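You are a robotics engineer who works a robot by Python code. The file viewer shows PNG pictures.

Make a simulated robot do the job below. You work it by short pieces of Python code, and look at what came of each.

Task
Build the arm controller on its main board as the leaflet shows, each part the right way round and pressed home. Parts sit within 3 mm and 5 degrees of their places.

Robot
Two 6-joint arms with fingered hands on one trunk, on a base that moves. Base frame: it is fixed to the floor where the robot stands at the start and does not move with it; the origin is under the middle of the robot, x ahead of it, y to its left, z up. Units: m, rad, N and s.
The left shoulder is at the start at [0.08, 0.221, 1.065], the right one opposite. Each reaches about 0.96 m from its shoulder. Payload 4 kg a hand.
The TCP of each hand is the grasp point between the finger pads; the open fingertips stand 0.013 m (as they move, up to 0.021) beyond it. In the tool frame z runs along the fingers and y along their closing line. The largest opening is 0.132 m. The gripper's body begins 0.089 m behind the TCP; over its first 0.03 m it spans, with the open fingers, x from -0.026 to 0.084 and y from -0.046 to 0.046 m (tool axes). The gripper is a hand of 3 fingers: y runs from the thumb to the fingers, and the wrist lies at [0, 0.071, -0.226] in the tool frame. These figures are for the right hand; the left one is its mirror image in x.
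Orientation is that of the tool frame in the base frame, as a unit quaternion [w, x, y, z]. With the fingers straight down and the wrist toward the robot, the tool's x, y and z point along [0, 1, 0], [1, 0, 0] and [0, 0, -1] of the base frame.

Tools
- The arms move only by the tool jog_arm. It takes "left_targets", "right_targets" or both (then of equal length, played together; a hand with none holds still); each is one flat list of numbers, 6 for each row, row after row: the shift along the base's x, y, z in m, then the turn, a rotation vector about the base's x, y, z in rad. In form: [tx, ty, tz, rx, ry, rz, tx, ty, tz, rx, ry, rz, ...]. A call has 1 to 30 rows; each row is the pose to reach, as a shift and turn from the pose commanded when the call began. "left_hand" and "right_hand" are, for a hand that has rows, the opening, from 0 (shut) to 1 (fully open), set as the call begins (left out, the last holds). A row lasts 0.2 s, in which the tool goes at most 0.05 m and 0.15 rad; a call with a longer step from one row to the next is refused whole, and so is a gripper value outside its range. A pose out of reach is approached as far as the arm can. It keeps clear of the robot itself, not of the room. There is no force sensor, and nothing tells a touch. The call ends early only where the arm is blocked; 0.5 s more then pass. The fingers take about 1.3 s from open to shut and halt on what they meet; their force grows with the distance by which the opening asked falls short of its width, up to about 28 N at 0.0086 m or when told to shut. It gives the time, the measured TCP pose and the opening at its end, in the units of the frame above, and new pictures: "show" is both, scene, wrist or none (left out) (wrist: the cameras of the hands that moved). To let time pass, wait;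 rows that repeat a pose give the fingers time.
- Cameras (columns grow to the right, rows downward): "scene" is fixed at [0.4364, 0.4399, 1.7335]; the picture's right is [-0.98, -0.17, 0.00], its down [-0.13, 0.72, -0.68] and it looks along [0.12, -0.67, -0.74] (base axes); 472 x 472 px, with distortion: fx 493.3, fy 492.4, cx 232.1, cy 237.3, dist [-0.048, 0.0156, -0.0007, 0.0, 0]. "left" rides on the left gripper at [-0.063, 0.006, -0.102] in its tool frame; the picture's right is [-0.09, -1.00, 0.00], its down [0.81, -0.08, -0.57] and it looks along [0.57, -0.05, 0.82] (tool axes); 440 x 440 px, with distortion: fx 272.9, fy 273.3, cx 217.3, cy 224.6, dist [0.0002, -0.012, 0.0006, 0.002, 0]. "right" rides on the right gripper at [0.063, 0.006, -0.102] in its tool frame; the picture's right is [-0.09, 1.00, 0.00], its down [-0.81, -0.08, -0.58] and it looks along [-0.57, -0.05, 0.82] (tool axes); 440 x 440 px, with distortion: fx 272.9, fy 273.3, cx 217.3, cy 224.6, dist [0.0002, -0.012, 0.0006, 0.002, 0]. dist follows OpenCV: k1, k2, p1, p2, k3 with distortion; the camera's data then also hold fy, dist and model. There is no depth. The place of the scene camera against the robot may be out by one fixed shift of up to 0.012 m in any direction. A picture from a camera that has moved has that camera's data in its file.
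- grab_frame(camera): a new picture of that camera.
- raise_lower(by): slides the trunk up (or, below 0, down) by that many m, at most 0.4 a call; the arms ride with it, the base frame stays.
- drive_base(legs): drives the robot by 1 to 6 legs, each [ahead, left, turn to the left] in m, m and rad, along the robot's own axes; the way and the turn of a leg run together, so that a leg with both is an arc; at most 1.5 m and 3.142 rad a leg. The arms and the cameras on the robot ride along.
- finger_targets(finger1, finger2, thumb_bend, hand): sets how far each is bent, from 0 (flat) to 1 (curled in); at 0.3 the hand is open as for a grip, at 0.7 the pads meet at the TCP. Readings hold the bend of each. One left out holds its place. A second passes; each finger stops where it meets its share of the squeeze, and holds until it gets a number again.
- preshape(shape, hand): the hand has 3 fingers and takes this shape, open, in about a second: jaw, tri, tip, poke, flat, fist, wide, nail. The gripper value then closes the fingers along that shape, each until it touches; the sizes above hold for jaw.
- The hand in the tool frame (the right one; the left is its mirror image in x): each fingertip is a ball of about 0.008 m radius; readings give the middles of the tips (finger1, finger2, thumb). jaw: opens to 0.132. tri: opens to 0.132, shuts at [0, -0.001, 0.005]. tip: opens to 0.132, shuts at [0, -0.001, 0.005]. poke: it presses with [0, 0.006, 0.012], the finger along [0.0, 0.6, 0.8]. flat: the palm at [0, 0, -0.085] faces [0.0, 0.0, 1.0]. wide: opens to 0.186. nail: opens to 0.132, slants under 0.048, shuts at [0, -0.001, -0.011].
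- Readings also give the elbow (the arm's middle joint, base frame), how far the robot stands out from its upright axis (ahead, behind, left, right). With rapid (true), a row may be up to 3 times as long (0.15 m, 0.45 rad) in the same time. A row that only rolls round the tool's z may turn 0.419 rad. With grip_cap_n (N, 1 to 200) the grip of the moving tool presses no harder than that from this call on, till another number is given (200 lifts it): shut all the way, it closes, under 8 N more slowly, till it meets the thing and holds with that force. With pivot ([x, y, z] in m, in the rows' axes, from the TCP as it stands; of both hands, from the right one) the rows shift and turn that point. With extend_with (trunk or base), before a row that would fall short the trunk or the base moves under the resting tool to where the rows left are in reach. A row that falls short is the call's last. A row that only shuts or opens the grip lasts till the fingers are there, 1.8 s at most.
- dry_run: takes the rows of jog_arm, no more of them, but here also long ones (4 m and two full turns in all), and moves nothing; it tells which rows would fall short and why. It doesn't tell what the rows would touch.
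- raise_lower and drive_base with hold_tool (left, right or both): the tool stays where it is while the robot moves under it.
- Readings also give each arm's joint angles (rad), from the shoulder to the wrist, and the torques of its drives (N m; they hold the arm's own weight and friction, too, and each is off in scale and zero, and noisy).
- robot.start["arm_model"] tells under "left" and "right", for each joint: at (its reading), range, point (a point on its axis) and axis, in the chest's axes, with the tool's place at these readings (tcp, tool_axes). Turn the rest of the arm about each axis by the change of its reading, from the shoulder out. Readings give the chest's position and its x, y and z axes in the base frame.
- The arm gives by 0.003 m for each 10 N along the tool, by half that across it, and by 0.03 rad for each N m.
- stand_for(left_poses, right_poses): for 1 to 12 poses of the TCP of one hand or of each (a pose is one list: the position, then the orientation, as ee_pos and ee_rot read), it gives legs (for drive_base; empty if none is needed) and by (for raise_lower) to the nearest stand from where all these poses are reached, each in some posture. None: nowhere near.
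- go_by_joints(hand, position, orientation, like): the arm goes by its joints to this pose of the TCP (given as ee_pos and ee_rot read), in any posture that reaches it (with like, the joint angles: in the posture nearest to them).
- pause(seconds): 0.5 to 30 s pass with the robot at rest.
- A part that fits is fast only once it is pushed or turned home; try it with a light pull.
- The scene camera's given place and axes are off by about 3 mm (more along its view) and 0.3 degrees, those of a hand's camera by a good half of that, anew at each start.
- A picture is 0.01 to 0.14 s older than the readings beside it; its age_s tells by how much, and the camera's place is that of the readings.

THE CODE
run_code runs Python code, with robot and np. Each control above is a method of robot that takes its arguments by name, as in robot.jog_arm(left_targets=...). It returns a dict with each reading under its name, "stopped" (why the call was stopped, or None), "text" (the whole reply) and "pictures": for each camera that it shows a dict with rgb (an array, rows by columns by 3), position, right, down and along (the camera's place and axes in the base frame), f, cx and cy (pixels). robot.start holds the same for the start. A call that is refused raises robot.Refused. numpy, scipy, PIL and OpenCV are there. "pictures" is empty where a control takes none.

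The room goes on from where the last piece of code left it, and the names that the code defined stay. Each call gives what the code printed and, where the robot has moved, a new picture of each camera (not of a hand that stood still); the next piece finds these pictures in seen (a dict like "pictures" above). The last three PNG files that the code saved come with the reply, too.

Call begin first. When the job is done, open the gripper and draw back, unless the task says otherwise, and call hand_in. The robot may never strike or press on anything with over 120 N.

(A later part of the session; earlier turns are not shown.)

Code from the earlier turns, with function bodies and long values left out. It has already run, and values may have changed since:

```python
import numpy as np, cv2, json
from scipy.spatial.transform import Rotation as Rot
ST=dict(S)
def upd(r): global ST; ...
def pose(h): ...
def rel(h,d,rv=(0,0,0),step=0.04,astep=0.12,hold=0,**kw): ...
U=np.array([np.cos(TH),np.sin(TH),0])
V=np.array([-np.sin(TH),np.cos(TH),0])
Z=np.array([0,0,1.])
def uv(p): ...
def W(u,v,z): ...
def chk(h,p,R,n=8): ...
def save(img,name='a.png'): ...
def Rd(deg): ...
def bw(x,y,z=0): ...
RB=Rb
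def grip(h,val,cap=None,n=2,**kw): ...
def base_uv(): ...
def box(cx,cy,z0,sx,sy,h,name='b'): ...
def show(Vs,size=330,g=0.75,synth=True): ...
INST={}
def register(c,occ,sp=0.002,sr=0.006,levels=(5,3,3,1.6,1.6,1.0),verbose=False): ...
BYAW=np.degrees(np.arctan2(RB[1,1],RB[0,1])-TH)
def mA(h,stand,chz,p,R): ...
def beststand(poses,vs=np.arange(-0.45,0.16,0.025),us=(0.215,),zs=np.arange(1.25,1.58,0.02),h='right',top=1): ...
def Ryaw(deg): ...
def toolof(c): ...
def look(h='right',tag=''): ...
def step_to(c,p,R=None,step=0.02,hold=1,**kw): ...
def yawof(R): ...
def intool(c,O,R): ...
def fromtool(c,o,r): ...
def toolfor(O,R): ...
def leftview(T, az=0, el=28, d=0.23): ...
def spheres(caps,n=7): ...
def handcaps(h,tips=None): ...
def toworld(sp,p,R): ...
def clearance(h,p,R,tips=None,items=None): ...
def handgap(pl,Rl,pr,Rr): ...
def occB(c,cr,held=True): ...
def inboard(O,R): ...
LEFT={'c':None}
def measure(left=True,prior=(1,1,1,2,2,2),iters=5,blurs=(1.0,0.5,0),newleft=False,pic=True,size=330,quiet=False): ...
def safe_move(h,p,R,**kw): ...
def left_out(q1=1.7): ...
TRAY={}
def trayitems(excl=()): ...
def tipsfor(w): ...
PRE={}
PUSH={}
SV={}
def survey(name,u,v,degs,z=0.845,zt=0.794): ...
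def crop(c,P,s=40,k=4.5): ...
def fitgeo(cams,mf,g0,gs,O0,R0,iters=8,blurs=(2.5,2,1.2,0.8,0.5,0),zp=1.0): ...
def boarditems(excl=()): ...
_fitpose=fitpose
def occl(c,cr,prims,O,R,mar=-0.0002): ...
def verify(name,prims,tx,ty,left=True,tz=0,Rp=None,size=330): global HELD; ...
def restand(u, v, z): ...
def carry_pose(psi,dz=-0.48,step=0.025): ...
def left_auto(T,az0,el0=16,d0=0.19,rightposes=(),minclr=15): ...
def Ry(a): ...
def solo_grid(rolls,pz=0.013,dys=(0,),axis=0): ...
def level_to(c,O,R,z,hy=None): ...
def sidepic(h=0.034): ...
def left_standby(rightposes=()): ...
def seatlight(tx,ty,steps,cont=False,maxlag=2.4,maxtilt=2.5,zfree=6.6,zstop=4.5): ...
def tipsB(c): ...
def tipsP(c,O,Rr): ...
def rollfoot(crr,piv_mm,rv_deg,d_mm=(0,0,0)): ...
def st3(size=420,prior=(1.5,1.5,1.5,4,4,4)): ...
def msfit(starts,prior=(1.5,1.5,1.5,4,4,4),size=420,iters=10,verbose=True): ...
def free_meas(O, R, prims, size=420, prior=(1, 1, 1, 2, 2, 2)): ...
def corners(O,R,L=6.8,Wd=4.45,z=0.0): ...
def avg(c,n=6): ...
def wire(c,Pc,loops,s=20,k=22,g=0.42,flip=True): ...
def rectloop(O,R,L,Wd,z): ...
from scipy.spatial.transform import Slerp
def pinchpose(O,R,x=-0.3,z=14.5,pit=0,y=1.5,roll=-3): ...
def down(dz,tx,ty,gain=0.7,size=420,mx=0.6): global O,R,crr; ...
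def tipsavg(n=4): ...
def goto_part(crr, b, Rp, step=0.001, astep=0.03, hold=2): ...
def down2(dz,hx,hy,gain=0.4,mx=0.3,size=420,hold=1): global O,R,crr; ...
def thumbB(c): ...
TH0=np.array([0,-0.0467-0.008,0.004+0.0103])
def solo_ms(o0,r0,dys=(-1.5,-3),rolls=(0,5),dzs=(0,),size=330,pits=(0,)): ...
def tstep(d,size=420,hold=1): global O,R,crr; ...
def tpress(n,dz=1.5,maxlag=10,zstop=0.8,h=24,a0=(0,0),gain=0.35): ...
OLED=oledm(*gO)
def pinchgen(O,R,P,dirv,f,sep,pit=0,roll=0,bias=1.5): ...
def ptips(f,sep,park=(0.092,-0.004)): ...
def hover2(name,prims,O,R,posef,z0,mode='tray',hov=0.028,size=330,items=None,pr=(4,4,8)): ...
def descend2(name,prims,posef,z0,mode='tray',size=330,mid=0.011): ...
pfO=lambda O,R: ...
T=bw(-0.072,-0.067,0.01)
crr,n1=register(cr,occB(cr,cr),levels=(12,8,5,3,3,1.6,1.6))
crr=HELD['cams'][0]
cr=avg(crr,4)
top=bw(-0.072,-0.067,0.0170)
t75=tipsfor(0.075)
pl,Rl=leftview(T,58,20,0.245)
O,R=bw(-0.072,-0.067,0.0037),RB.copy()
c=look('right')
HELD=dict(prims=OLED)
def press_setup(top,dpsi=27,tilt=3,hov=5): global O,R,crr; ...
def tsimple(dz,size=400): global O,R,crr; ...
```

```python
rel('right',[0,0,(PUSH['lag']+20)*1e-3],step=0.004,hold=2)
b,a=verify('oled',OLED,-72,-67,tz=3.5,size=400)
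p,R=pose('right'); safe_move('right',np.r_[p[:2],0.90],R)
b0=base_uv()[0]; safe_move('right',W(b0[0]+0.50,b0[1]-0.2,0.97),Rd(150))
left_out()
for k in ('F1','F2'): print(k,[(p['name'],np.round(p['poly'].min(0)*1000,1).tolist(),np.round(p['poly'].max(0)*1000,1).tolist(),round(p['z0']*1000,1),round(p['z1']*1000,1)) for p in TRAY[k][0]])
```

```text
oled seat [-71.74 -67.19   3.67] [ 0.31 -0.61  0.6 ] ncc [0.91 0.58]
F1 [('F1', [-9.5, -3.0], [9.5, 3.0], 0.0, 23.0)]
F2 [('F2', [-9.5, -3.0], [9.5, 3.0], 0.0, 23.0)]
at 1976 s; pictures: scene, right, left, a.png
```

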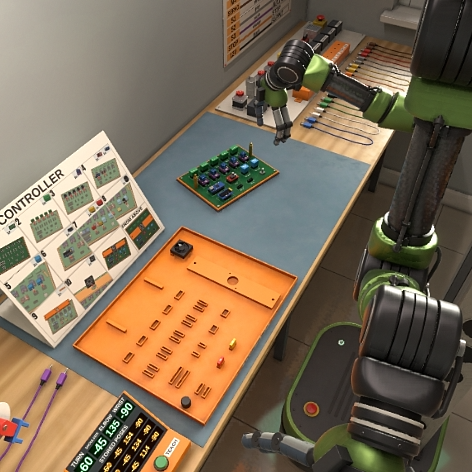

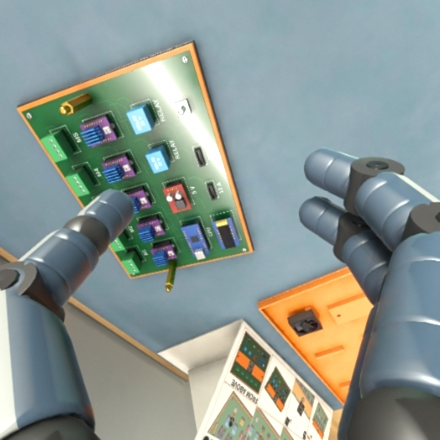

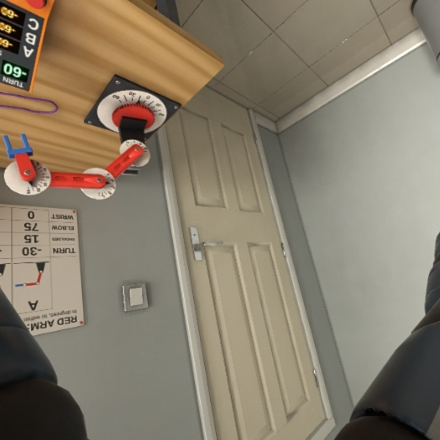

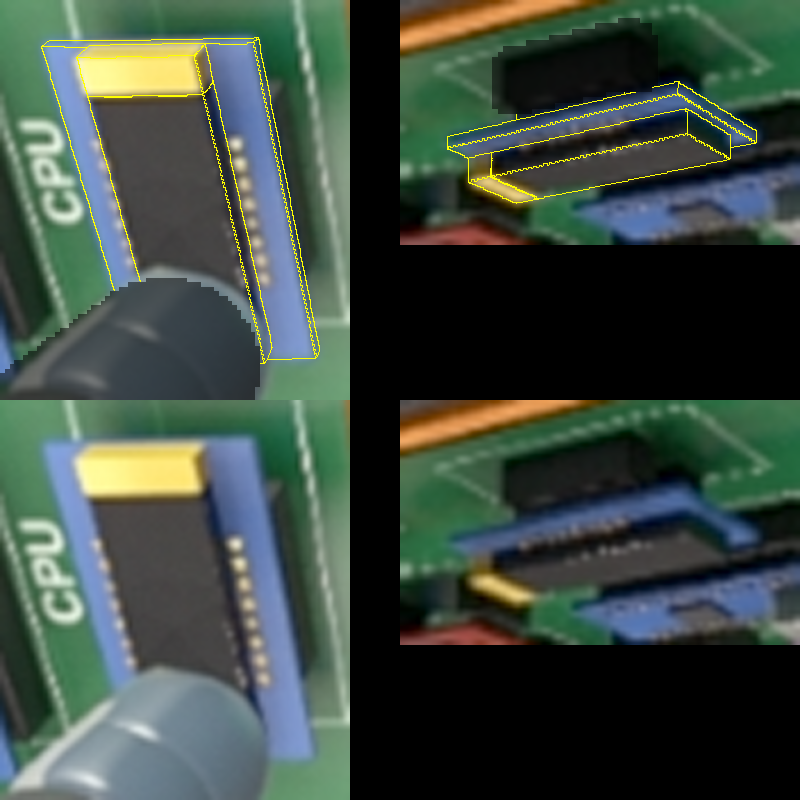

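```python
pg,Rg=pinchgen(W(0.5235,0.117,0.782),Ryaw(-2),(0,0,16),(0,1,0),2,19)
pg2,Rg2=pinchgen(W(0.5215,0.068,0.782),Ryaw(-2),(0,0,16),(0,1,0),2,19)
print(yawof(Rg)%360,beststand([(pg,Rg),(pg+Z*0.08,Rg),(pg2,Rg2),(pg2+Z*0.08,Rg2)],top=4))
carry_pose(160,dz=-0.52)
restand(0.21,-0.12,1.50)
SV['fuse']=[]
survey('fuse',0.5225,0.093,(130,165,200,225),z=0.835,zt=0.797)
save(np.hstack([crop(c,W(0.5225,0.093,0.795),90,2.6) for c in SV['fuse']]),'a.png')
```

```text
210.27564431457762 [array([ 0.605,  0.215, -0.175,  1.47 ]), array([ 0.603,  0.215, -0.15 ,  1.49 ]), array([ 0.601,  0.215, -0.125,  1.51 ]), array([ 0.598,  0.215, -0.1  ,  1.53 ])]
base (array([ 0.2111, -0.1233]), -0.321)
at 1987 s; pictures: scene, right, left, a.png
```

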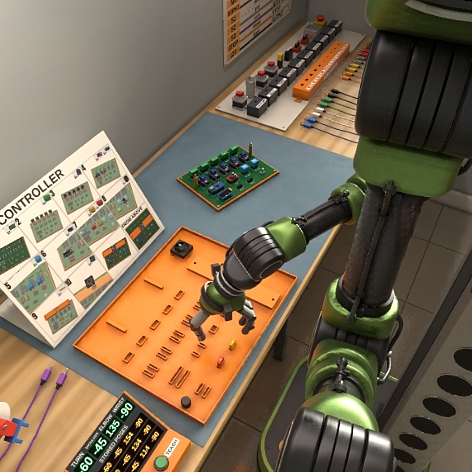

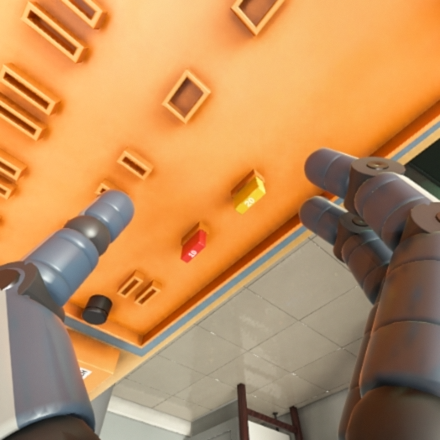

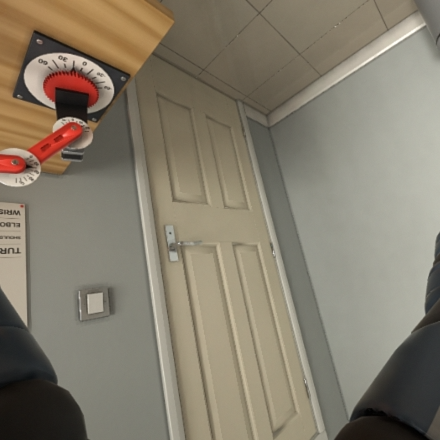

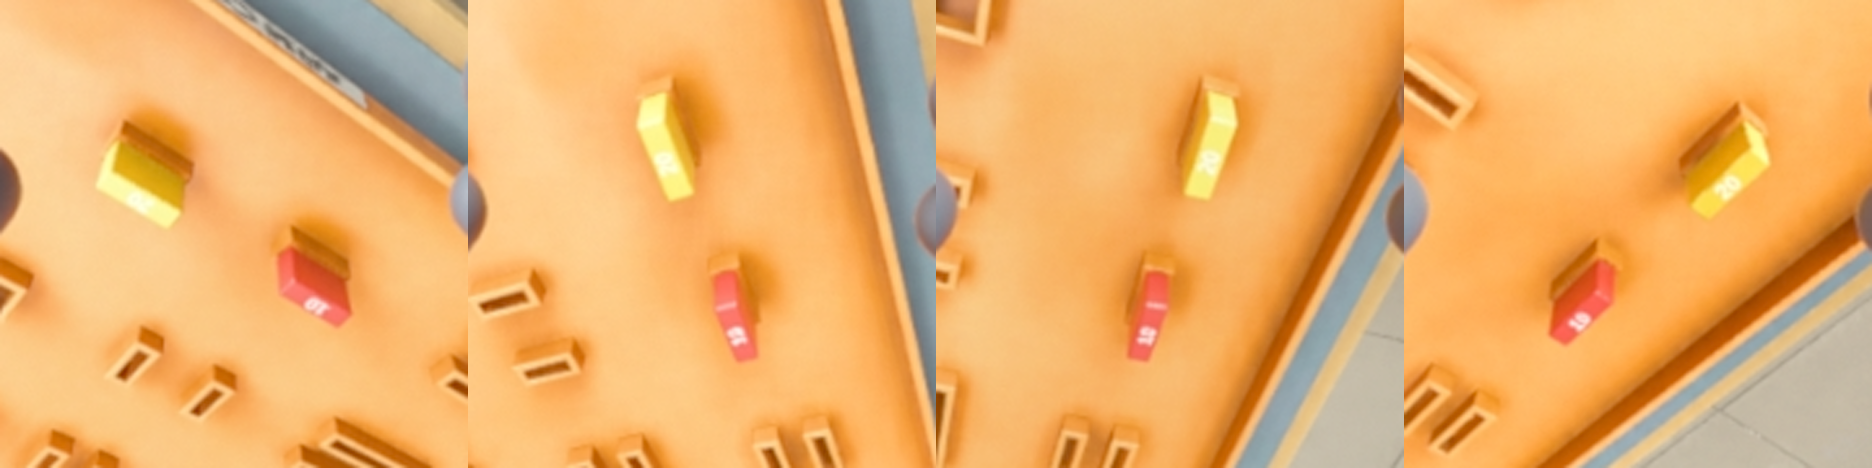

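```python
def fusem(L=19,Wd=5.5,H=12.5,holder=True,txt=True):
    ps=[box(0,0,7.5,L,Wd,H,'fbody')]
    ps+=[box(0,0,2.5,17.8,6.4,5.0,'hold')] if holder else [box(0,0,1.3,13.5,2.0,6.2,'foot')]
    if txt: ps+=[box(0,0,7.5+H,5.5,3.2,0.05,'txt')]
    return ps
out=[]
gF={}
for k in ('F1','F2'):
    O0=np.r_[TRAY[k][1][:2],0.782]; R0=TRAY[k][2]
    g,O0,R0,Vs=fitgeo(SV['fuse'],lambda L,Wd,H:fusem(L,Wd,H),(19,5.5,12.5),(1.5,1,2),O0,R0,iters=10,blurs=(3,2.5,2,1.5,1.2,0.8,0.5,0),zp=2)
    g,O0,R0,Vs=fitgeo(SV['fuse'],lambda L,Wd,H:fusem(L,Wd,H),g,(1.5,1,2),O0,R0,iters=6,blurs=(1.2,0.8,0.5,0),zp=2)
    gF[k]=(g,O0,R0); out.append(show(Vs,300))
save(np.vstack(out),'a.png')
```

```text
[0.523  0.1174 0.7817] -1.2 [17.85  5.26 14.48] shifts 1.4
[0.5223 0.1167 0.783 ] -1.6 [17.67  5.32 14.91] shifts 0.5
[0.5219 0.0677 0.7812] -1.7 [18.43  5.64 12.83] shifts 1.1
[0.5218 0.0676 0.7815] -1.7 [18.39  5.67 13.12] shifts 0.8
at 1987 s; pictures: a.png
```

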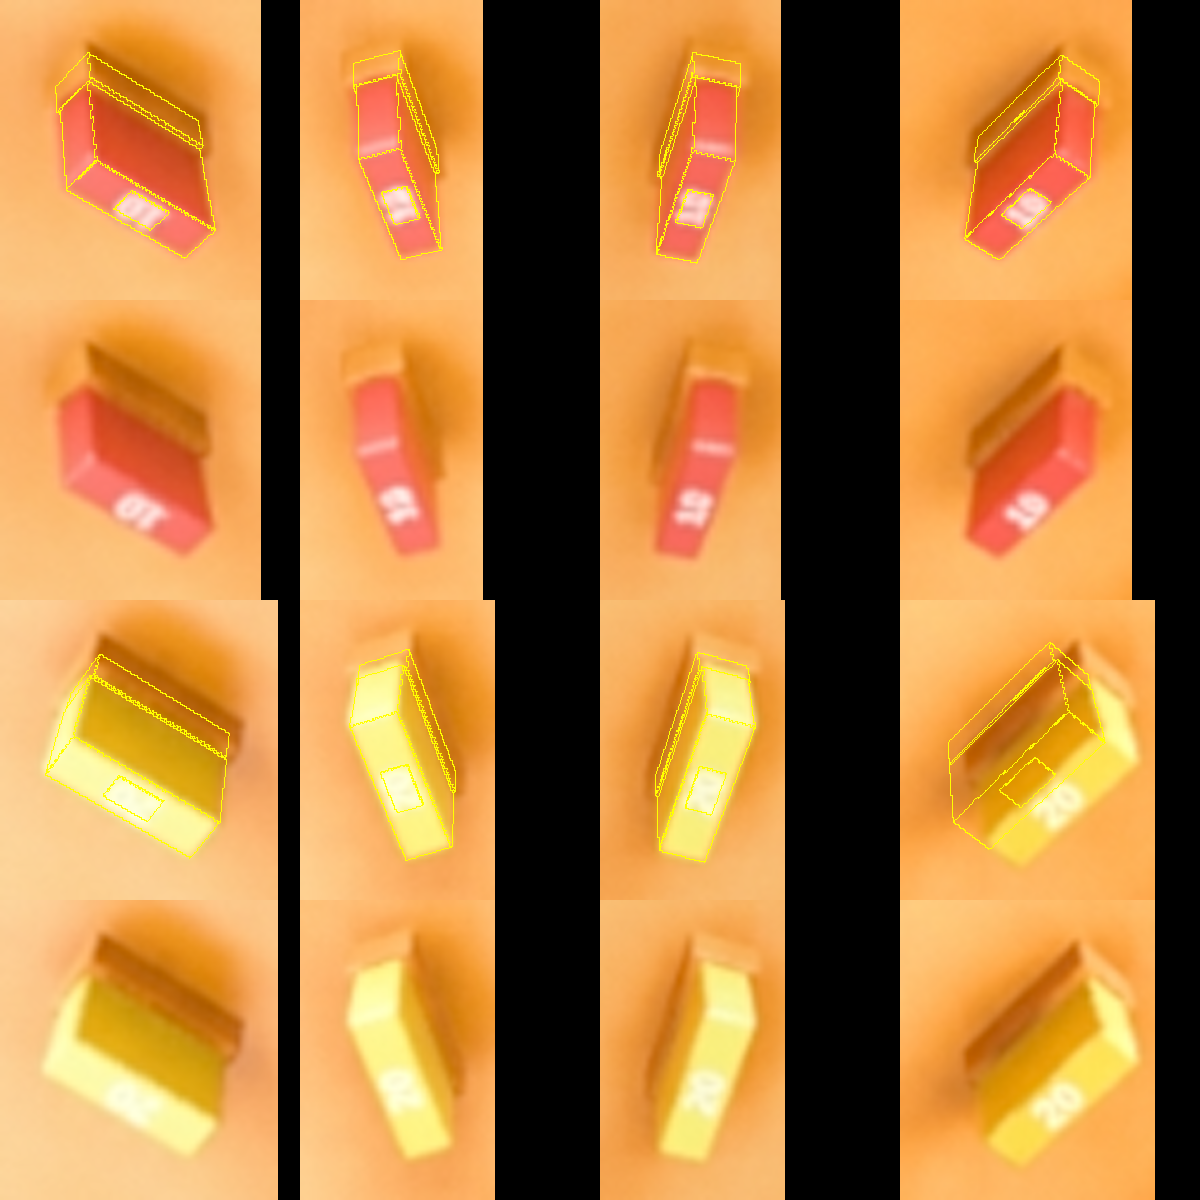

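```python
def fusem(L=18,Wd=5.4,H=14,holder=True,txt=True):
    ps=[box(0,0,7.5,L,Wd,H,'fbody')]
    ps+=[box(0,0,1.0,18.4,7.0,6.5,'hold')] if holder else [box(0,0,1.3,13.5,2.0,6.2,'foot')]
    if txt: ps+=[box(0,0,7.5+H,5.5,3.2,0.05,'txt')]
    return ps
out=[]
for k,uvv in (('F1',(0.5223,0.1167)),('F2',(0.521,0.0675))):
    O0=W(uvv[0],uvv[1],0.7835); R0=Ryaw(-1.8); g=(17.8,5.4,14.3)
    for rep in range(2): g,O0,R0,Vs=fitgeo(SV['fuse'],lambda L,Wd,H:fusem(L,Wd,H),g,(1.5,1,2),O0,R0,iters=8,blurs=(2,1.5,1.2,0.8,0.5,0) if rep==0 else (1,0.5,0),zp=2)
    gF[k]=(g,O0,R0); out.append(show(Vs,300))
save(np.vstack(out),'a.png')
```

```text
[0.5222 0.1161 0.7839] -2.0 [17.71  5.28 14.7 ] shifts 0.6
[0.5222 0.1161 0.7838] -1.9 [17.67  5.3  14.86] shifts 0.6
[0.5206 0.0662 0.7826] -1.6 [17.88  5.57 15.43] shifts 0.7
[0.5206 0.0662 0.7827] -1.7 [17.9   5.57 15.4 ] shifts 0.8
at 1987 s; pictures: a.png
```

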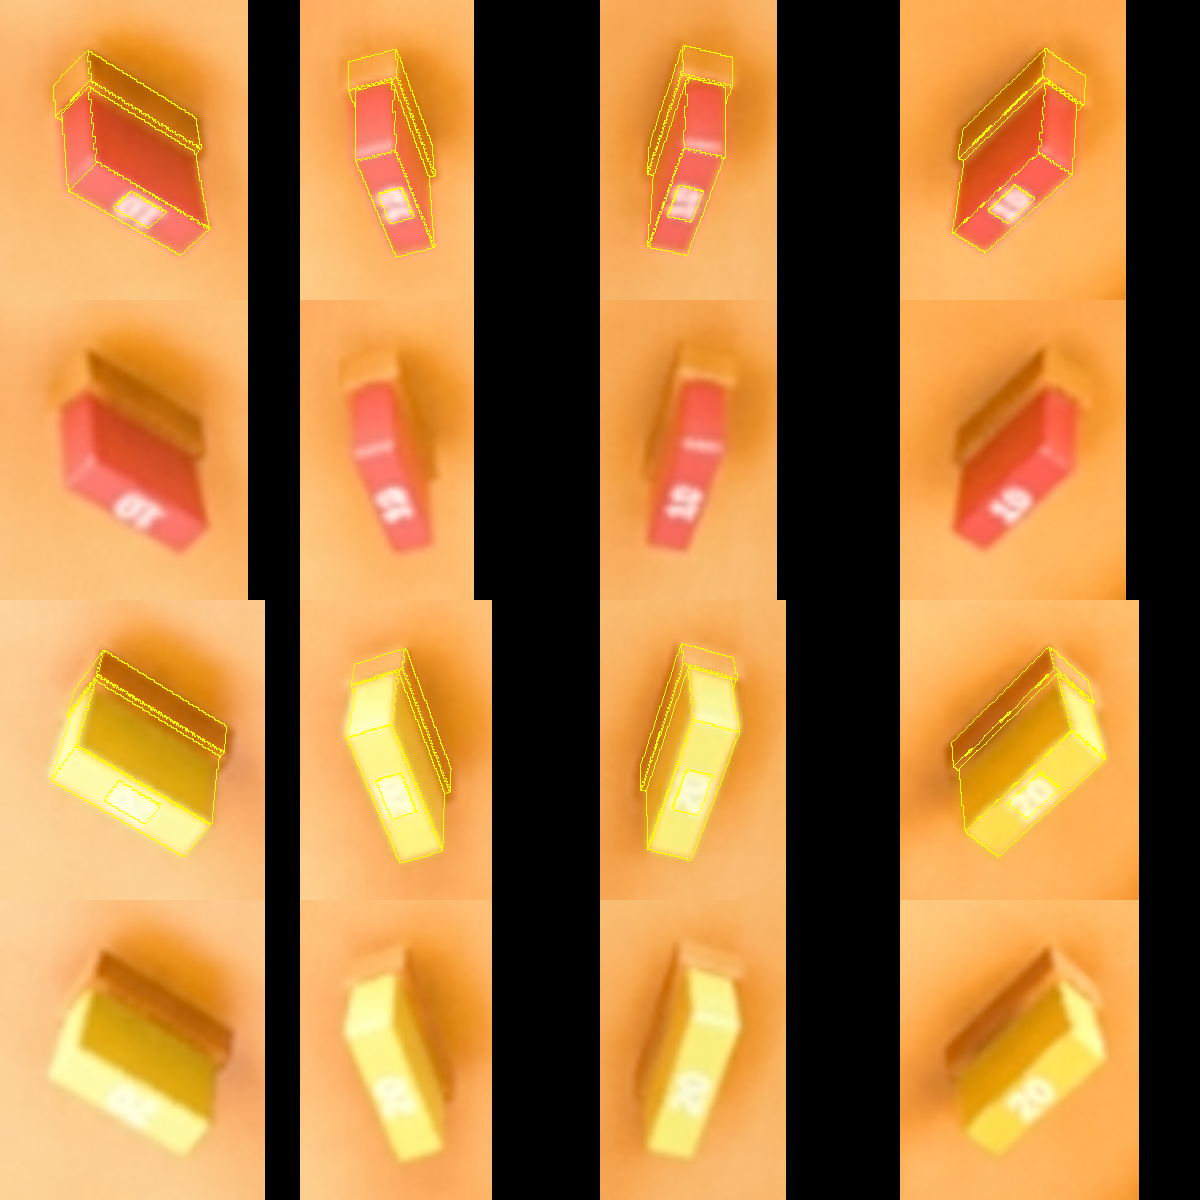

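```python
gFu=(17.9,5.4,15.0); FUH=fusem(*gFu); FU=fusem(*gFu,holder=False)
TRAY['F1']=(FUH,W(0.5222,0.1161,0.7833),Ryaw(-1.9)); TRAY['F2']=(FUH,W(0.5206,0.0662,0.7833),Ryaw(-1.8))
vs=np.arange(-0.6,-0.24,0.05)
for k,tx in (('F2',26),('F1',-16)):
  for pit in (0,-10,-18):
    _,O_,R_=TRAY[k]; pg,Rg=pinchgen(O_,R_,(-3,0,14.5),(0,1,0),2,18.4,pit=pit,roll=0)
    pb,Rb=pinchgen(bw(tx/1e3,-0.066,0.0057),RB@Ry(9),(-3,0,14.5),(0,1,0),2,18.4,pit=pit,roll=0)
    it=trayitems([k])
    print(k,pit,'tray',round(yawof(Rg)%360),clearance('right',pg,Rg,tips=ptips(2,30),items=it),chk('right',pg,Rg)[0],'board',round(yawof(Rb)%360),clearance('right',pb,Rb,tips=ptips(2,18.4)),clearance('right',pb-Z*0.006,Rb,tips=ptips(2,26)),beststand([(pb,Rb),(pb+Z*0.06,Rb)],vs,zs=[1.42,1.5]))
print(np.round(RB.T@Rb,2))
```

```text
F2 0 tray 211 (3.1, 'tray:floor', 8) 0.29 board 194 (4.9, 'fix:sF2', 9) (3.4, 'fix:sF2', 5) [array([ 0.565,  0.215, -0.6  ,  1.5  ])]
F2 -10 tray 211 (2.5, 'tray:floor', 13) 0.29 board 194 (5.2, 'fix:sF2', 9) (3.6, 'fix:sF2', 5) [array([ 0.439,  0.215, -0.55 ,  1.5  ])]
F2 -18 tray 210 (1.8, 'tray:floor', 13) 0.29 board 194 (5.5, 'fix:sF2', 9) (3.8, 'fix:sF2', 5) [array([ 0.436,  0.215, -0.55 ,  1.5  ])]
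F1 0 tray 211 (3.1, 'tray:floor', 8) 0.3 board 194 (4.9, 'fix:sF1', 9) (1.3, 'buck:pcb', 14) [array([ 0.528,  0.215, -0.6  ,  1.42 ])]
F1 -10 tray 211 (2.5, 'tray:floor', 13) 0.3 board 194 (5.2, 'fix:sF1', 9) (1.4, 'buck:pcb', 14) [array([ 0.501,  0.215, -0.6  ,  1.42 ])]
F1 -18 tray 210 (1.8, 'tray:floor', 13) 0.3 board 194 (5.5, 'fix:sF1', 9) (1.5, 'buck:pcb', 14) [array([ 0.405,  0.215, -0.5  ,  1.5  ])]
[[ 0.83  0.54  0.16]
 [ 0.55 -0.84  0.  ]
 [ 0.13  0.09 -0.99]]
at 1987 s; pictures: none, as the robot has not moved
```

```python
p,R=pose('right'); safe_move('right',np.r_[p[:2],0.86],R)
r=upd(robot.jog_arm(right_targets=[0.]*6,grip_cap_n=18))
r=upd(robot.finger_targets(hand='right',finger1=0.12,finger2=0.66,thumb_bend=0.66)); print(r['right_fingertips'])
pfF=lambda O,R: pinchgen(O,R,(-2.5,0,15.0),(0,1,0),2,18.4,pit=-8)
_,O_,R_=TRAY['F2']
c,O,R=hover2('F2',FUH,O_,R_,pfF,0.7833,size=400)
e=descend2('F2',FUH,pfF,0.7833,size=330)
print(tipsP(PRE['c'],*TRAY['F2'][1:]).tolist())
```

```text
[[0.0119, 0.0768, 0.0018], [-0.0118, 0.0145, 0.0051], [-0.0006, -0.0156, 0.0039]]
hover shift [-1.  -0.5 -0.1] 8.4 fine [ 0.3 -0.7 -0.1  0.   0.  -4.7]
clr (3.1, 'tray:floor', 13) (9.9, 'tray:wall', 6)
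grasp err (tool) [-3.1   1.88  1.59] at [0.5169 0.0673 0.783 ] 3.1 fine [ 0.   0.2 -0.3  0.   0.   0.4] [9.7, 5.54]
grasp err (tool) [ 0.6  -0.41  1.72] at [0.5174 0.067  0.7826] 4.5 fine [-0.2 -0.1 -0.7  0.   0.  -2.7] [9.52, 5.36]
grasp err (tool) [-0.13 -0.23  0.06] at [0.5168 0.0679 0.7824] 3.5 fine [-0.2  0.2 -0.9  0.   0.  -2.7] [9.55, 5.31]
[[62.49, -66.56, 33.62], [0.17, -13.7, 15.04], [-6.08, 16.76, 15.39]]
at 1994 s; pictures: scene, right, a.png
```

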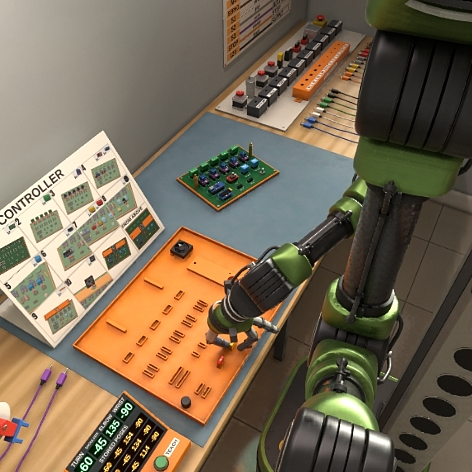

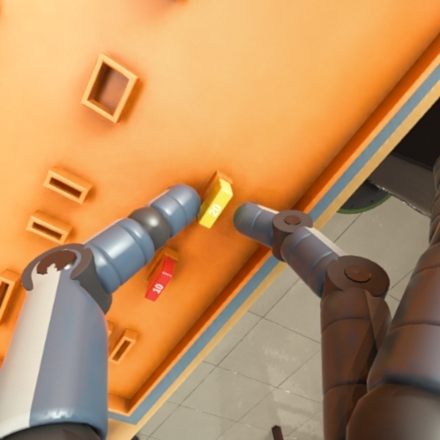

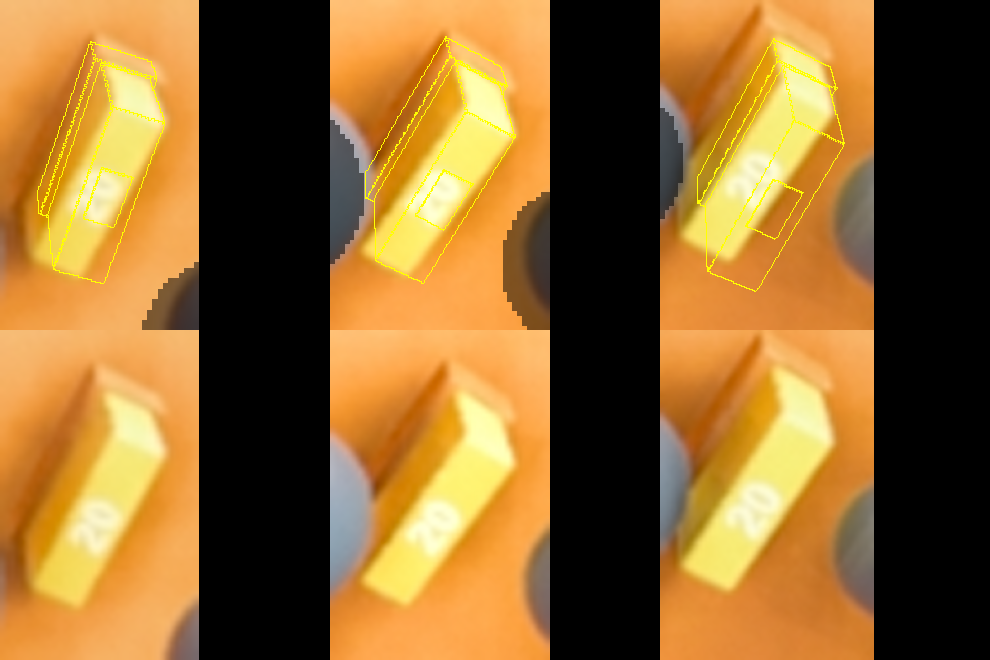

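```python
def fitms(c,prims,O0,R0,dxs=(-2,0,2),dys=(-3,0,3),prior=(2,2,0.4,0.2,0.2,1.0),size=400,show_=True):
    res=[]
    for dx in dxs:
        for dy in dys:
            O,R=O0+R0@np.array([dx,dy,0])*1e-3,R0
            for rep in range(2):
                O=np.r_[O[:2],O0[2]]; 
                O,R,x,sd,Vs=_fitpose([c],prims,O,R,prior,[occl(c,c,prims,O,R)],6,(2,1.5,1,0.6) if rep==0 else (0.8,0.5,0),4)
            e=np.minimum(np.abs(Vs[0].img-Vs[0].m0).mean(2),30)[Vs[0].use].mean(); res.append((e,O,R,Vs))
    res.sort(key=lambda t:t[0]); print([round(float(t[0]),1) for t in res]); e,O,R,Vs=res[0]
    if show_: save(show(Vs,size))
    print(np.round(uv(O),4),round(yawof(R),1)); return O,R,Vs
c=look(); O,R,Vs=fitms(c,FUH,W(0.5206,0.0662,0.7833),Ryaw(-1.8))
pg,Rg=pfF(O,R); pt,Rt=toolof(c); print(np.round(R.T@(pg-pt)*1000,1),np.round(np.degrees(Rot.from_matrix(Rg@Rt.T).as_rotvec()),1),tipsP(c,O,R).tolist())
```

```text
[6.5, 6.6, 6.7, 11.9, 12.5, 12.5, 12.9, 13.1, 13.2]
[0.5205 0.0654 0.7838] -0.5
[2.5 3.7 1.3] [-0.2  0.4 -4.5] [[64.58, -65.72, 32.23], [-1.3, -17.36, 13.65], [-9.68, 12.59, 14.01]]
at 1994 s; pictures: a.png
```

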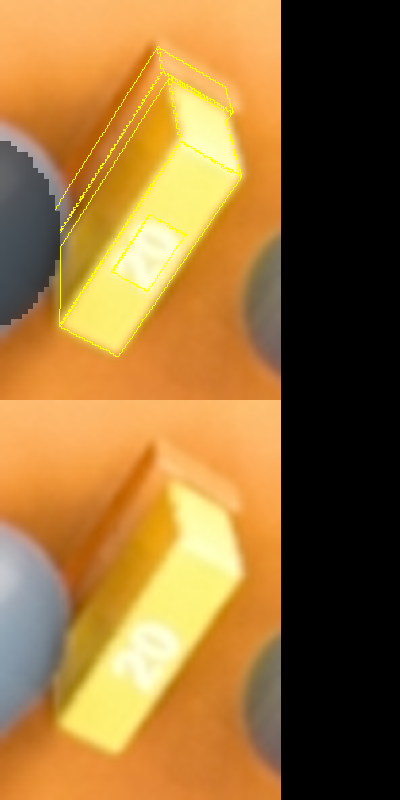

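```python
def trim(name,prims,O,R,posef,z0,n=3):
    for k in range(n):
        c=look(); O,R,Vs=fitms(c,prims,np.r_[O[:2],z0],R,dxs=(0,),dys=(-1,0,1),show_=False)
        pg,Rg=posef(O,R); pt,Rt=toolof(c); e=R.T@(pg-pt)*1000; rv=np.degrees(Rot.from_matrix(Rg@Rt.T).as_rotvec()); print('err',np.round(e,1),np.round(rv,1))
        if k==n-1 or (np.abs(e).max()<0.7 and np.abs(rv).max()<1.5): break
        step_to(c,pg,Rg if np.abs(rv).max()>1.5 else None,step=0.002,hold=2)
    TRAY[name]=(prims,O,R); PRE.update(name=name,c=c,Vs=Vs); PRE['o'],PRE['r']=intool(c,O,R); save(show(Vs,400)); print(tipsP(c,O,R).tolist())
    return O,R
O,R=trim('F2',FUH,O,R,pfF,0.7835,n=4)
```

```text
[6.6, 6.6, 6.8]
[0.5205 0.0653 0.7841] -0.9
err [2.6 3.7 1.5] [-0.2  0.4 -4.8]
[6.3, 6.4, 6.7]
[0.5206 0.0652 0.7853] -0.8
err [-0.3  0.2  0.6] [-0.1 -0.3  0.1]
[[61.78, -67.08, 34.01], [0.09, -13.8, 14.52], [-5.87, 16.72, 14.53]]
at 1995 s; pictures: scene, right, a.png
```

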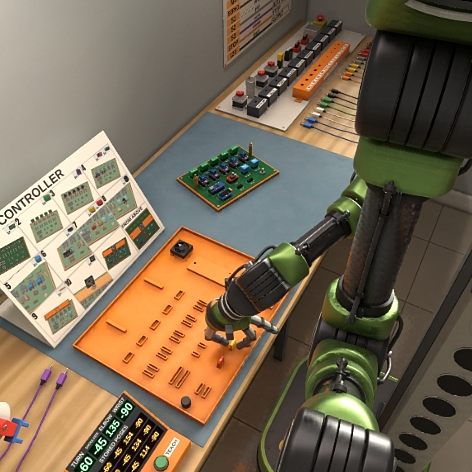

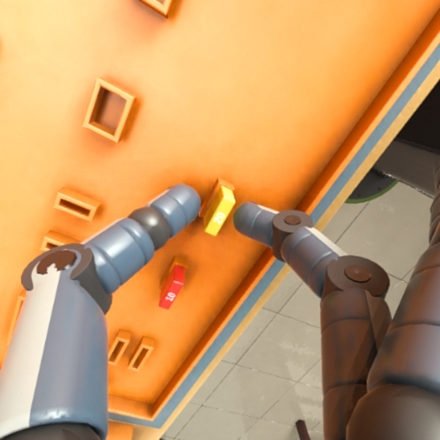

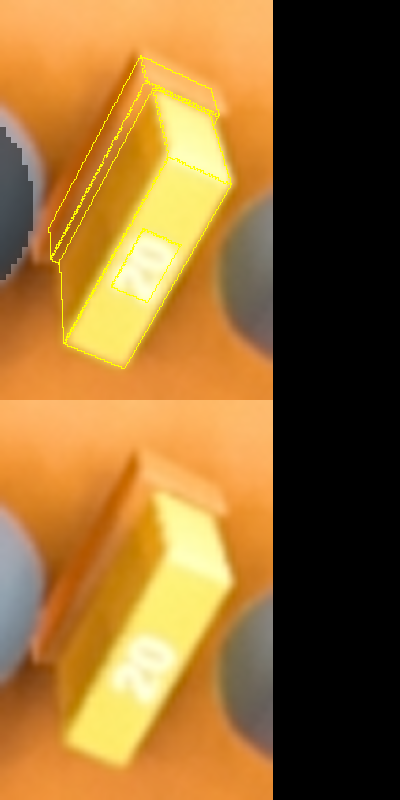

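```python
r=upd(robot.finger_targets(hand='right',finger2=0.69,thumb_bend=0.69)); print(r['right_fingertips'])
r=upd(robot.finger_targets(hand='right',finger2=0.707,thumb_bend=0.707)); r=upd(robot.pause(seconds=0.5)); print(r['right_fingertips'],r['right_bend'])
HELD=dict(prims=FU,name='F2',o=PRE['o'],r=PRE['r'])
c0=look()
r=rel('right',[0,0,0.012],step=0.003,hold=2); print(r['right_fingertips'])
solo_ms(PRE['o'],PRE['r'],dys=(0,-1.5,1.5),rolls=(0,5,-5),size=400)
c=look(); P=fromtool(c,HELD['o'],HELD['r'])[0]+Z*0.012
save(np.hstack([crop(c0,P-Z*0.012,50,5),crop(c,P,50,5)]),'b.png')
```

```text
[[0.0121, 0.0927, -0.0055], [-0.0122, 0.0099, 0.0047], [0.0004, -0.0105, 0.0042]]
[[0.0121, 0.0927, -0.0055], [-0.0112, 0.0077, 0.0054], [0.0005, -0.009, 0.0032]] [0.11, 0.7, 0.69]
[[0.0121, 0.0927, -0.0055], [-0.0112, 0.0077, 0.0054], [0.0005, -0.009, 0.0032]]
[np.float32(9.03), np.float32(9.64), np.float32(9.7), np.float32(9.73), np.float32(9.88), np.float32(10.0), np.float32(12.14), np.float32(18.35), np.float32(19.24)]
o [-8.12  2.24 19.42] rot [-4.57 -2.    2.48] tipsP [[-1.01, -7.34, 13.46], [-1.68, 12.81, 17.23]]
at 1999 s; pictures: scene, right, a.png, b.png
```

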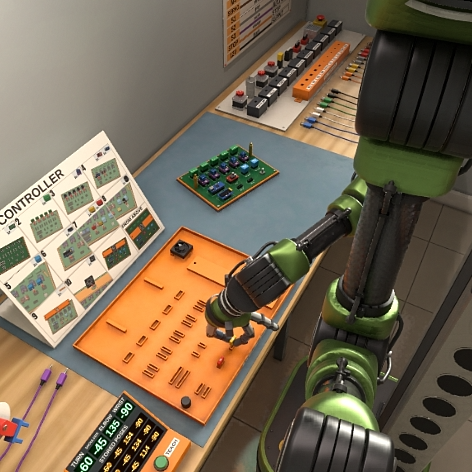

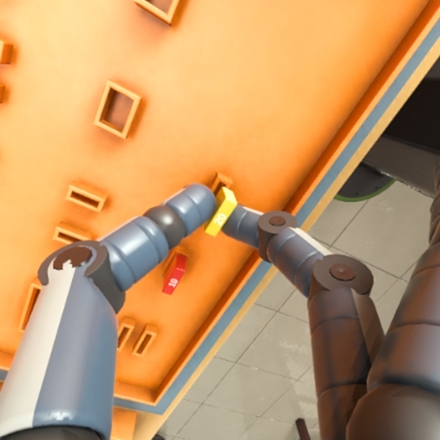

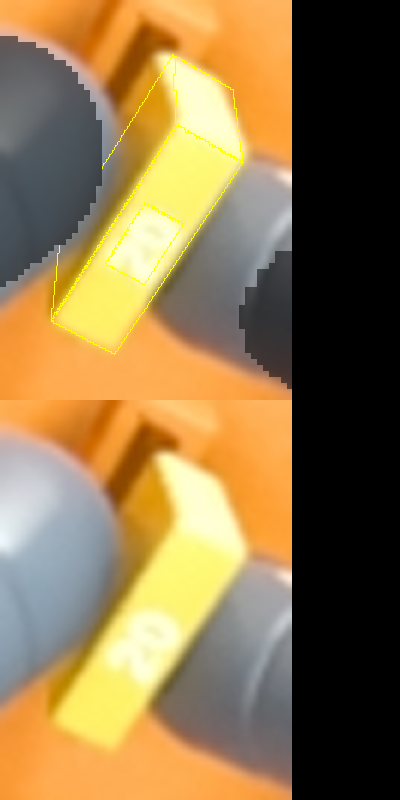

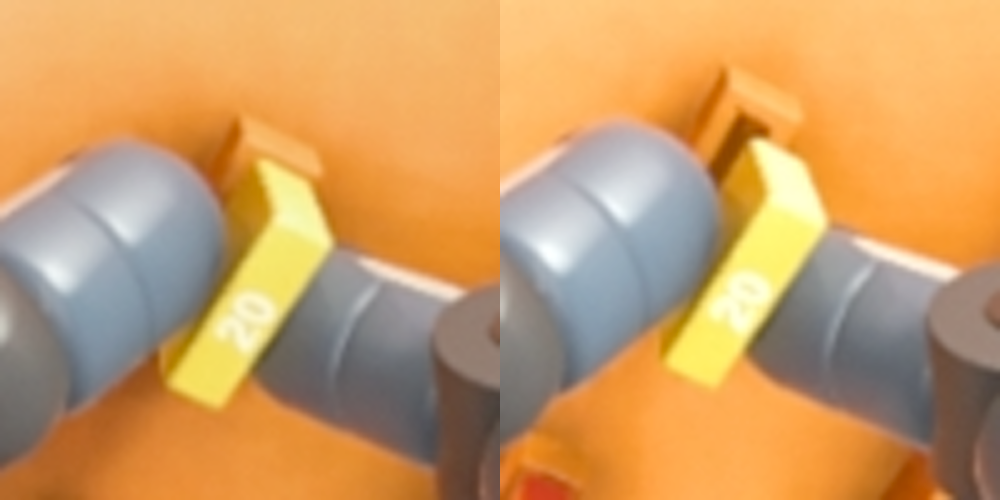

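```python
TRAY.pop('F2',None)
p,R=pose('right'); safe_move('right',np.r_[p[:2],0.88],R,step=0.015)
carry_pose(165,dz=-0.52)
restand(0.21,-0.55,1.46)
solo_ms(PRE['o'],PRE['r'],dys=(0,-1.5),rolls=(0,5),dzs=(0,-1.5),size=400)
pI,RI=toolfor(bw(0.026,-0.066,0.006),RB@Ry(9)); ph,Rh=toolfor(bw(0.026,-0.066,0.018),RB@Ry(9))
T=bw(0.026,-0.066,0.012); top=bw(0.026,-0.066,0.025)
for az in (40,46,52,60):
    pl,Rl=leftview(T,az,20,0.22); a_=toworld(spheres(handcaps('left')),pl,Rl); row=[]
    for dpsi in (-70,-45,0,27,45,60):
        Rt=Rd(BYAW+180+dpsi); pt=top-Rt@TH0; b_=toworld(spheres(handcaps('right',t75)),pt,Rt)
        row.append((dpsi,round(float(1000*(np.linalg.norm(a_[:,None,:3]-b_[None,:,:3],axis=2)-a_[:,None,3]-b_[None,:,3]).min())),round(float(mA('right',base_uv()[0],1.46,pt,Rt)),2)))
    print(az,round(mA('left',base_uv()[0],1.46,pl,Rl),2),clearance('left',pl,Rl),handgap(pl,Rl,pI,RI),row)
print(chk('right',pI,RI)[0])
```

```text
base (array([ 0.2121, -0.5495]), -0.322)
[np.float32(8.18), np.float32(8.29), np.float32(8.35), np.float32(8.43), np.float32(8.44), np.float32(8.46), np.float32(8.69), np.float32(8.77)]
o [-6.32  0.54 17.56] rot [-0.41 -0.87  3.24] tipsP [[-1.49, -8.77, 11.99], [-2.29, 11.59, 14.29]]
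40 0.4 (32.7, 'nano:usb', 13) 84.9 [(-70, 8, -9.0), (-45, 12, 0.12), (0, 9, 0.73), (27, 46, 0.64), (45, 82, 0.18), (60, 105, -0.03)]
46 0.29 (35.8, 'oled:disp', 10) 84.4 [(-70, 7, -9.0), (-45, 12, 0.12), (0, 11, 0.73), (27, 35, 0.64), (45, 71, 0.18), (60, 98, -0.03)]
52 0.11 (35.9, 'oled:disp', 10) 74.5 [(-70, 8, -9.0), (-45, 13, 0.12), (0, 9, 0.73), (27, 24, 0.64), (45, 59, 0.18), (60, 88, -0.03)]
60 -0.24 (39.1, 'fix:mat', 3) 60.6 [(-70, 4, -9.0), (-45, 11, 0.12), (0, 10, 0.73), (27, 13, 0.64), (45, 42, 0.18), (60, 73, -0.03)]
0.39
at 2008 s; pictures: scene, right, left, a.png
```

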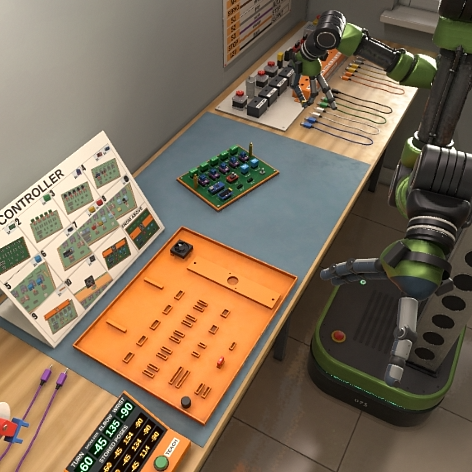

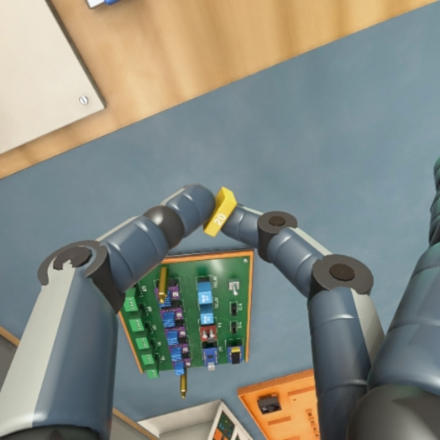

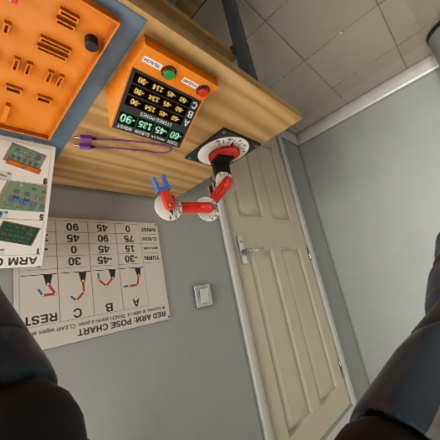

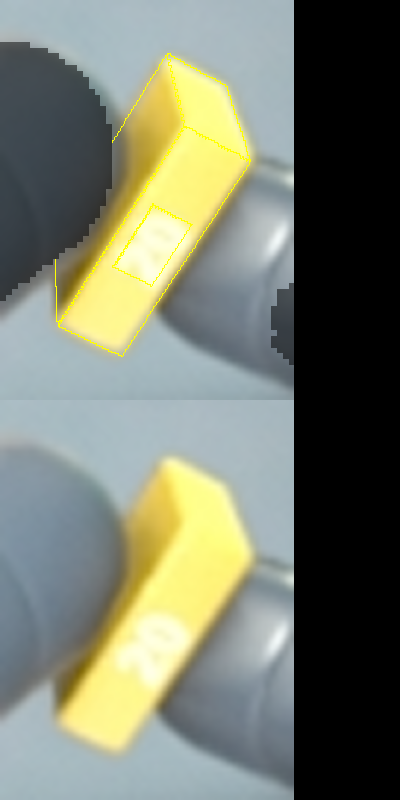

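```python
RP=Rd(BYAW+180+40); pP=top-RP@TH0
safe_move('right',np.r_[ph[:2],0.885],Rh,step=0.025,astep=0.08)
left_auto(T,40,18,0.20,rightposes=[(pI,RI),(ph,Rh),(pP,RP)])
safe_move('right',ph+Z*0.02,Rh,step=0.02,hold=1)
cr=look('right'); crr,n1=register(cr,occB(cr,cr),levels=(12,8,5,3,3,1.6,1.6)); print(n1,np.round((toolof(crr)[0]-toolof(cr)[0])*1000,1))
step_to(crr,ph,Rh,step=0.01,hold=2)
crr,O,R=measure(True,prior=(2,2,2,4,4,4),iters=10,blurs=(2,1.5,1,0.5,0),size=420,newleft=True)
b,a=inboard(O,R)
crr,O,R=msfit([(b,a),(b+[0,0,-1.5],a+[-3,0,0]),(b+[0,0,1.5],a),(b,a+[0,-5,0]),(b,a+[0,5,0])])
print(tipsP(crr,O,R).tolist())
```

```text
left view 48 22 0.2
left clr (26.9, 'oled:disp', 10) [np.float64(61.0), np.float64(62.4), np.float64(45.6), np.float64(79.8)]
Traceback (most recent call last):
  File "code375", line 4, in <module>
    left_auto(T,40,18,0.20,rightposes=[(pI,RI),(ph,Rh),(pP,RP)])
    ~~~~~~~~~^^^^^^^^^^^^^^^^^^^^^^^^^^^^^^^^^^^^^^^^^^^^^^^^^^^
  File "code122", line 16, in left_auto
    return left_in(T,az,el,d,rightposes)
  File "code63", line 22, in left_in
    if p[2]>pl[2]+0.05: safe_move('left',pl+Z*0.08,Rl)
                        ~~~~~~~~~^^^^^^^^^^^^^^^^^^^^^
  File "code63", line 6, in safe_move
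    if r['stopped'] or np.linalg.norm(pose(h)[0]-p)>0.006: raise RuntimeError('fell short '+str(r['stopped'])+str(pose(h)[0]-p))
                                                           ^^^^^^^^^^^^^^^^^^^^^^^^^^^^^^^^^^^^^^^^^^^^^^^^^^^^^^^^^^^^^^^^^^^^^
RuntimeError: fell short None[ 0.0715 -0.0477  0.2553]
at 2016 s; pictures: scene, right, left
```

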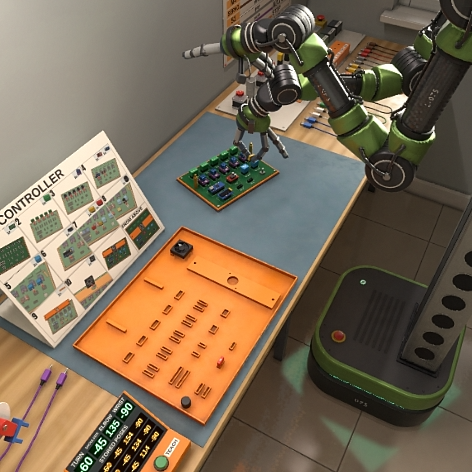

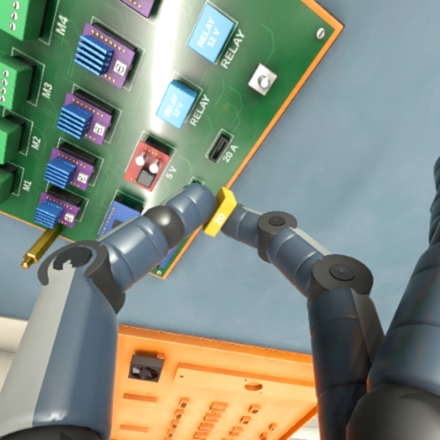

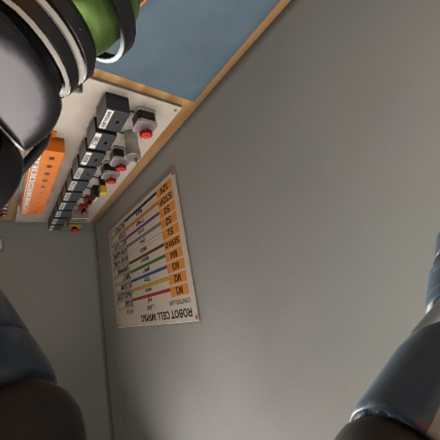

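```python
pl,Rl=leftview(T,48,22,0.2); p,R=pose('left'); pr,Rr=pose('right')
print(uv(p),uv(pl),uv(pr),handgap(p,R,pr,Rr))
def pathgap(pts,n=6):
    out=[]
    for (p0,R0),(p1,R1) in zip(pts[:-1],pts[1:]):
        sl=Slerp([0,1],Rot.from_matrix([R0,R1])); out.append([round(float(handgap(p0+(p1-p0)*s,sl(s).as_matrix(),pr,Rr))) for s in np.linspace(0,1,n)])
    return out
w1=p+V*0.12+Z*0.0; w2=pl+V*0.06-U*0.02+Z*0.10
print(pathgap([(p,R),(w1,R),(w2,Rl),(pl,Rl)]),chk('left',w1,R)[0],mA('left',base_uv()[0],1.46,w2,Rl))
```

```text
[ 0.7791 -0.3886  1.1647] [ 0.6962 -0.366   0.8294] [ 0.7366 -0.4408  0.8846] 1.5
[[2, 17, 32, 50, 70, 91], [91, 74, 71, 82, 106, 122], [122, 111, 101, 91, 83, 80]] 0.22 0.1879885019720855
at 2016 s; pictures: none, as the robot has not moved
```

```python
safe_move('left',w1,R); safe_move('left',w2,Rl); safe_move('left',pl+Z*0.03,Rl,step=0.02); safe_move('left',pl,Rl,step=0.02,hold=1); LEFT['c']=None
safe_move('right',ph+Z*0.02,Rh,step=0.02,hold=1)
cr=look('right'); crr,n1=register(cr,occB(cr,cr),levels=(12,8,5,3,3,1.6,1.6)); print(n1,np.round((toolof(crr)[0]-toolof(cr)[0])*1000,1))
step_to(crr,ph,Rh,step=0.01,hold=2)
crr,O,R=measure(True,prior=(2,2,2,4,4,4),iters=10,blurs=(2,1.5,1,0.5,0),size=420,newleft=True)
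b,a=inboard(O,R)
crr,O,R=msfit([(b,a),(b+[0,0,-1.5],a+[-3,0,0]),(b+[0,0,1.5],a),(b,a+[0,-5,0]),(b,a+[0,5,0])])
print(tipsP(crr,O,R).tolist())
```

```text
0.8930511474609375 [1.2 0.9 0.4]
part [ 25.8  -66.16  17.63] [ 0.6   9.11 -0.29] tcp [ 30.95 -62.32  35.35] slip [ 0.3 -0.  -0.2 -0.5 -0.4 -0.6] ncc [0.88 0.82] w 0.0882
[ 8.43 12.21] [ 25.59 -66.15  17.33] [ 0.84  9.26 -0.46]
[ 8.74 10.27] [ 25.14 -66.59  16.11] [0.69 8.48 0.14]
[ 8.33 14.55] [ 25.66 -66.1   17.77] [ 0.64  9.88 -0.47]
[ 8.45 11.74] [ 25.37 -66.2   17.21] [ 0.86  9.6  -0.59]
[ 8.55 12.19] [ 25.48 -66.19  17.35] [ 0.8   9.58 -0.4 ]
[[66.35, -62.88, 34.3], [-0.75, -8.38, 13.94], [-1.54, 12.01, 15.96]]
at 2024 s; pictures: scene, right, left, a.png
```

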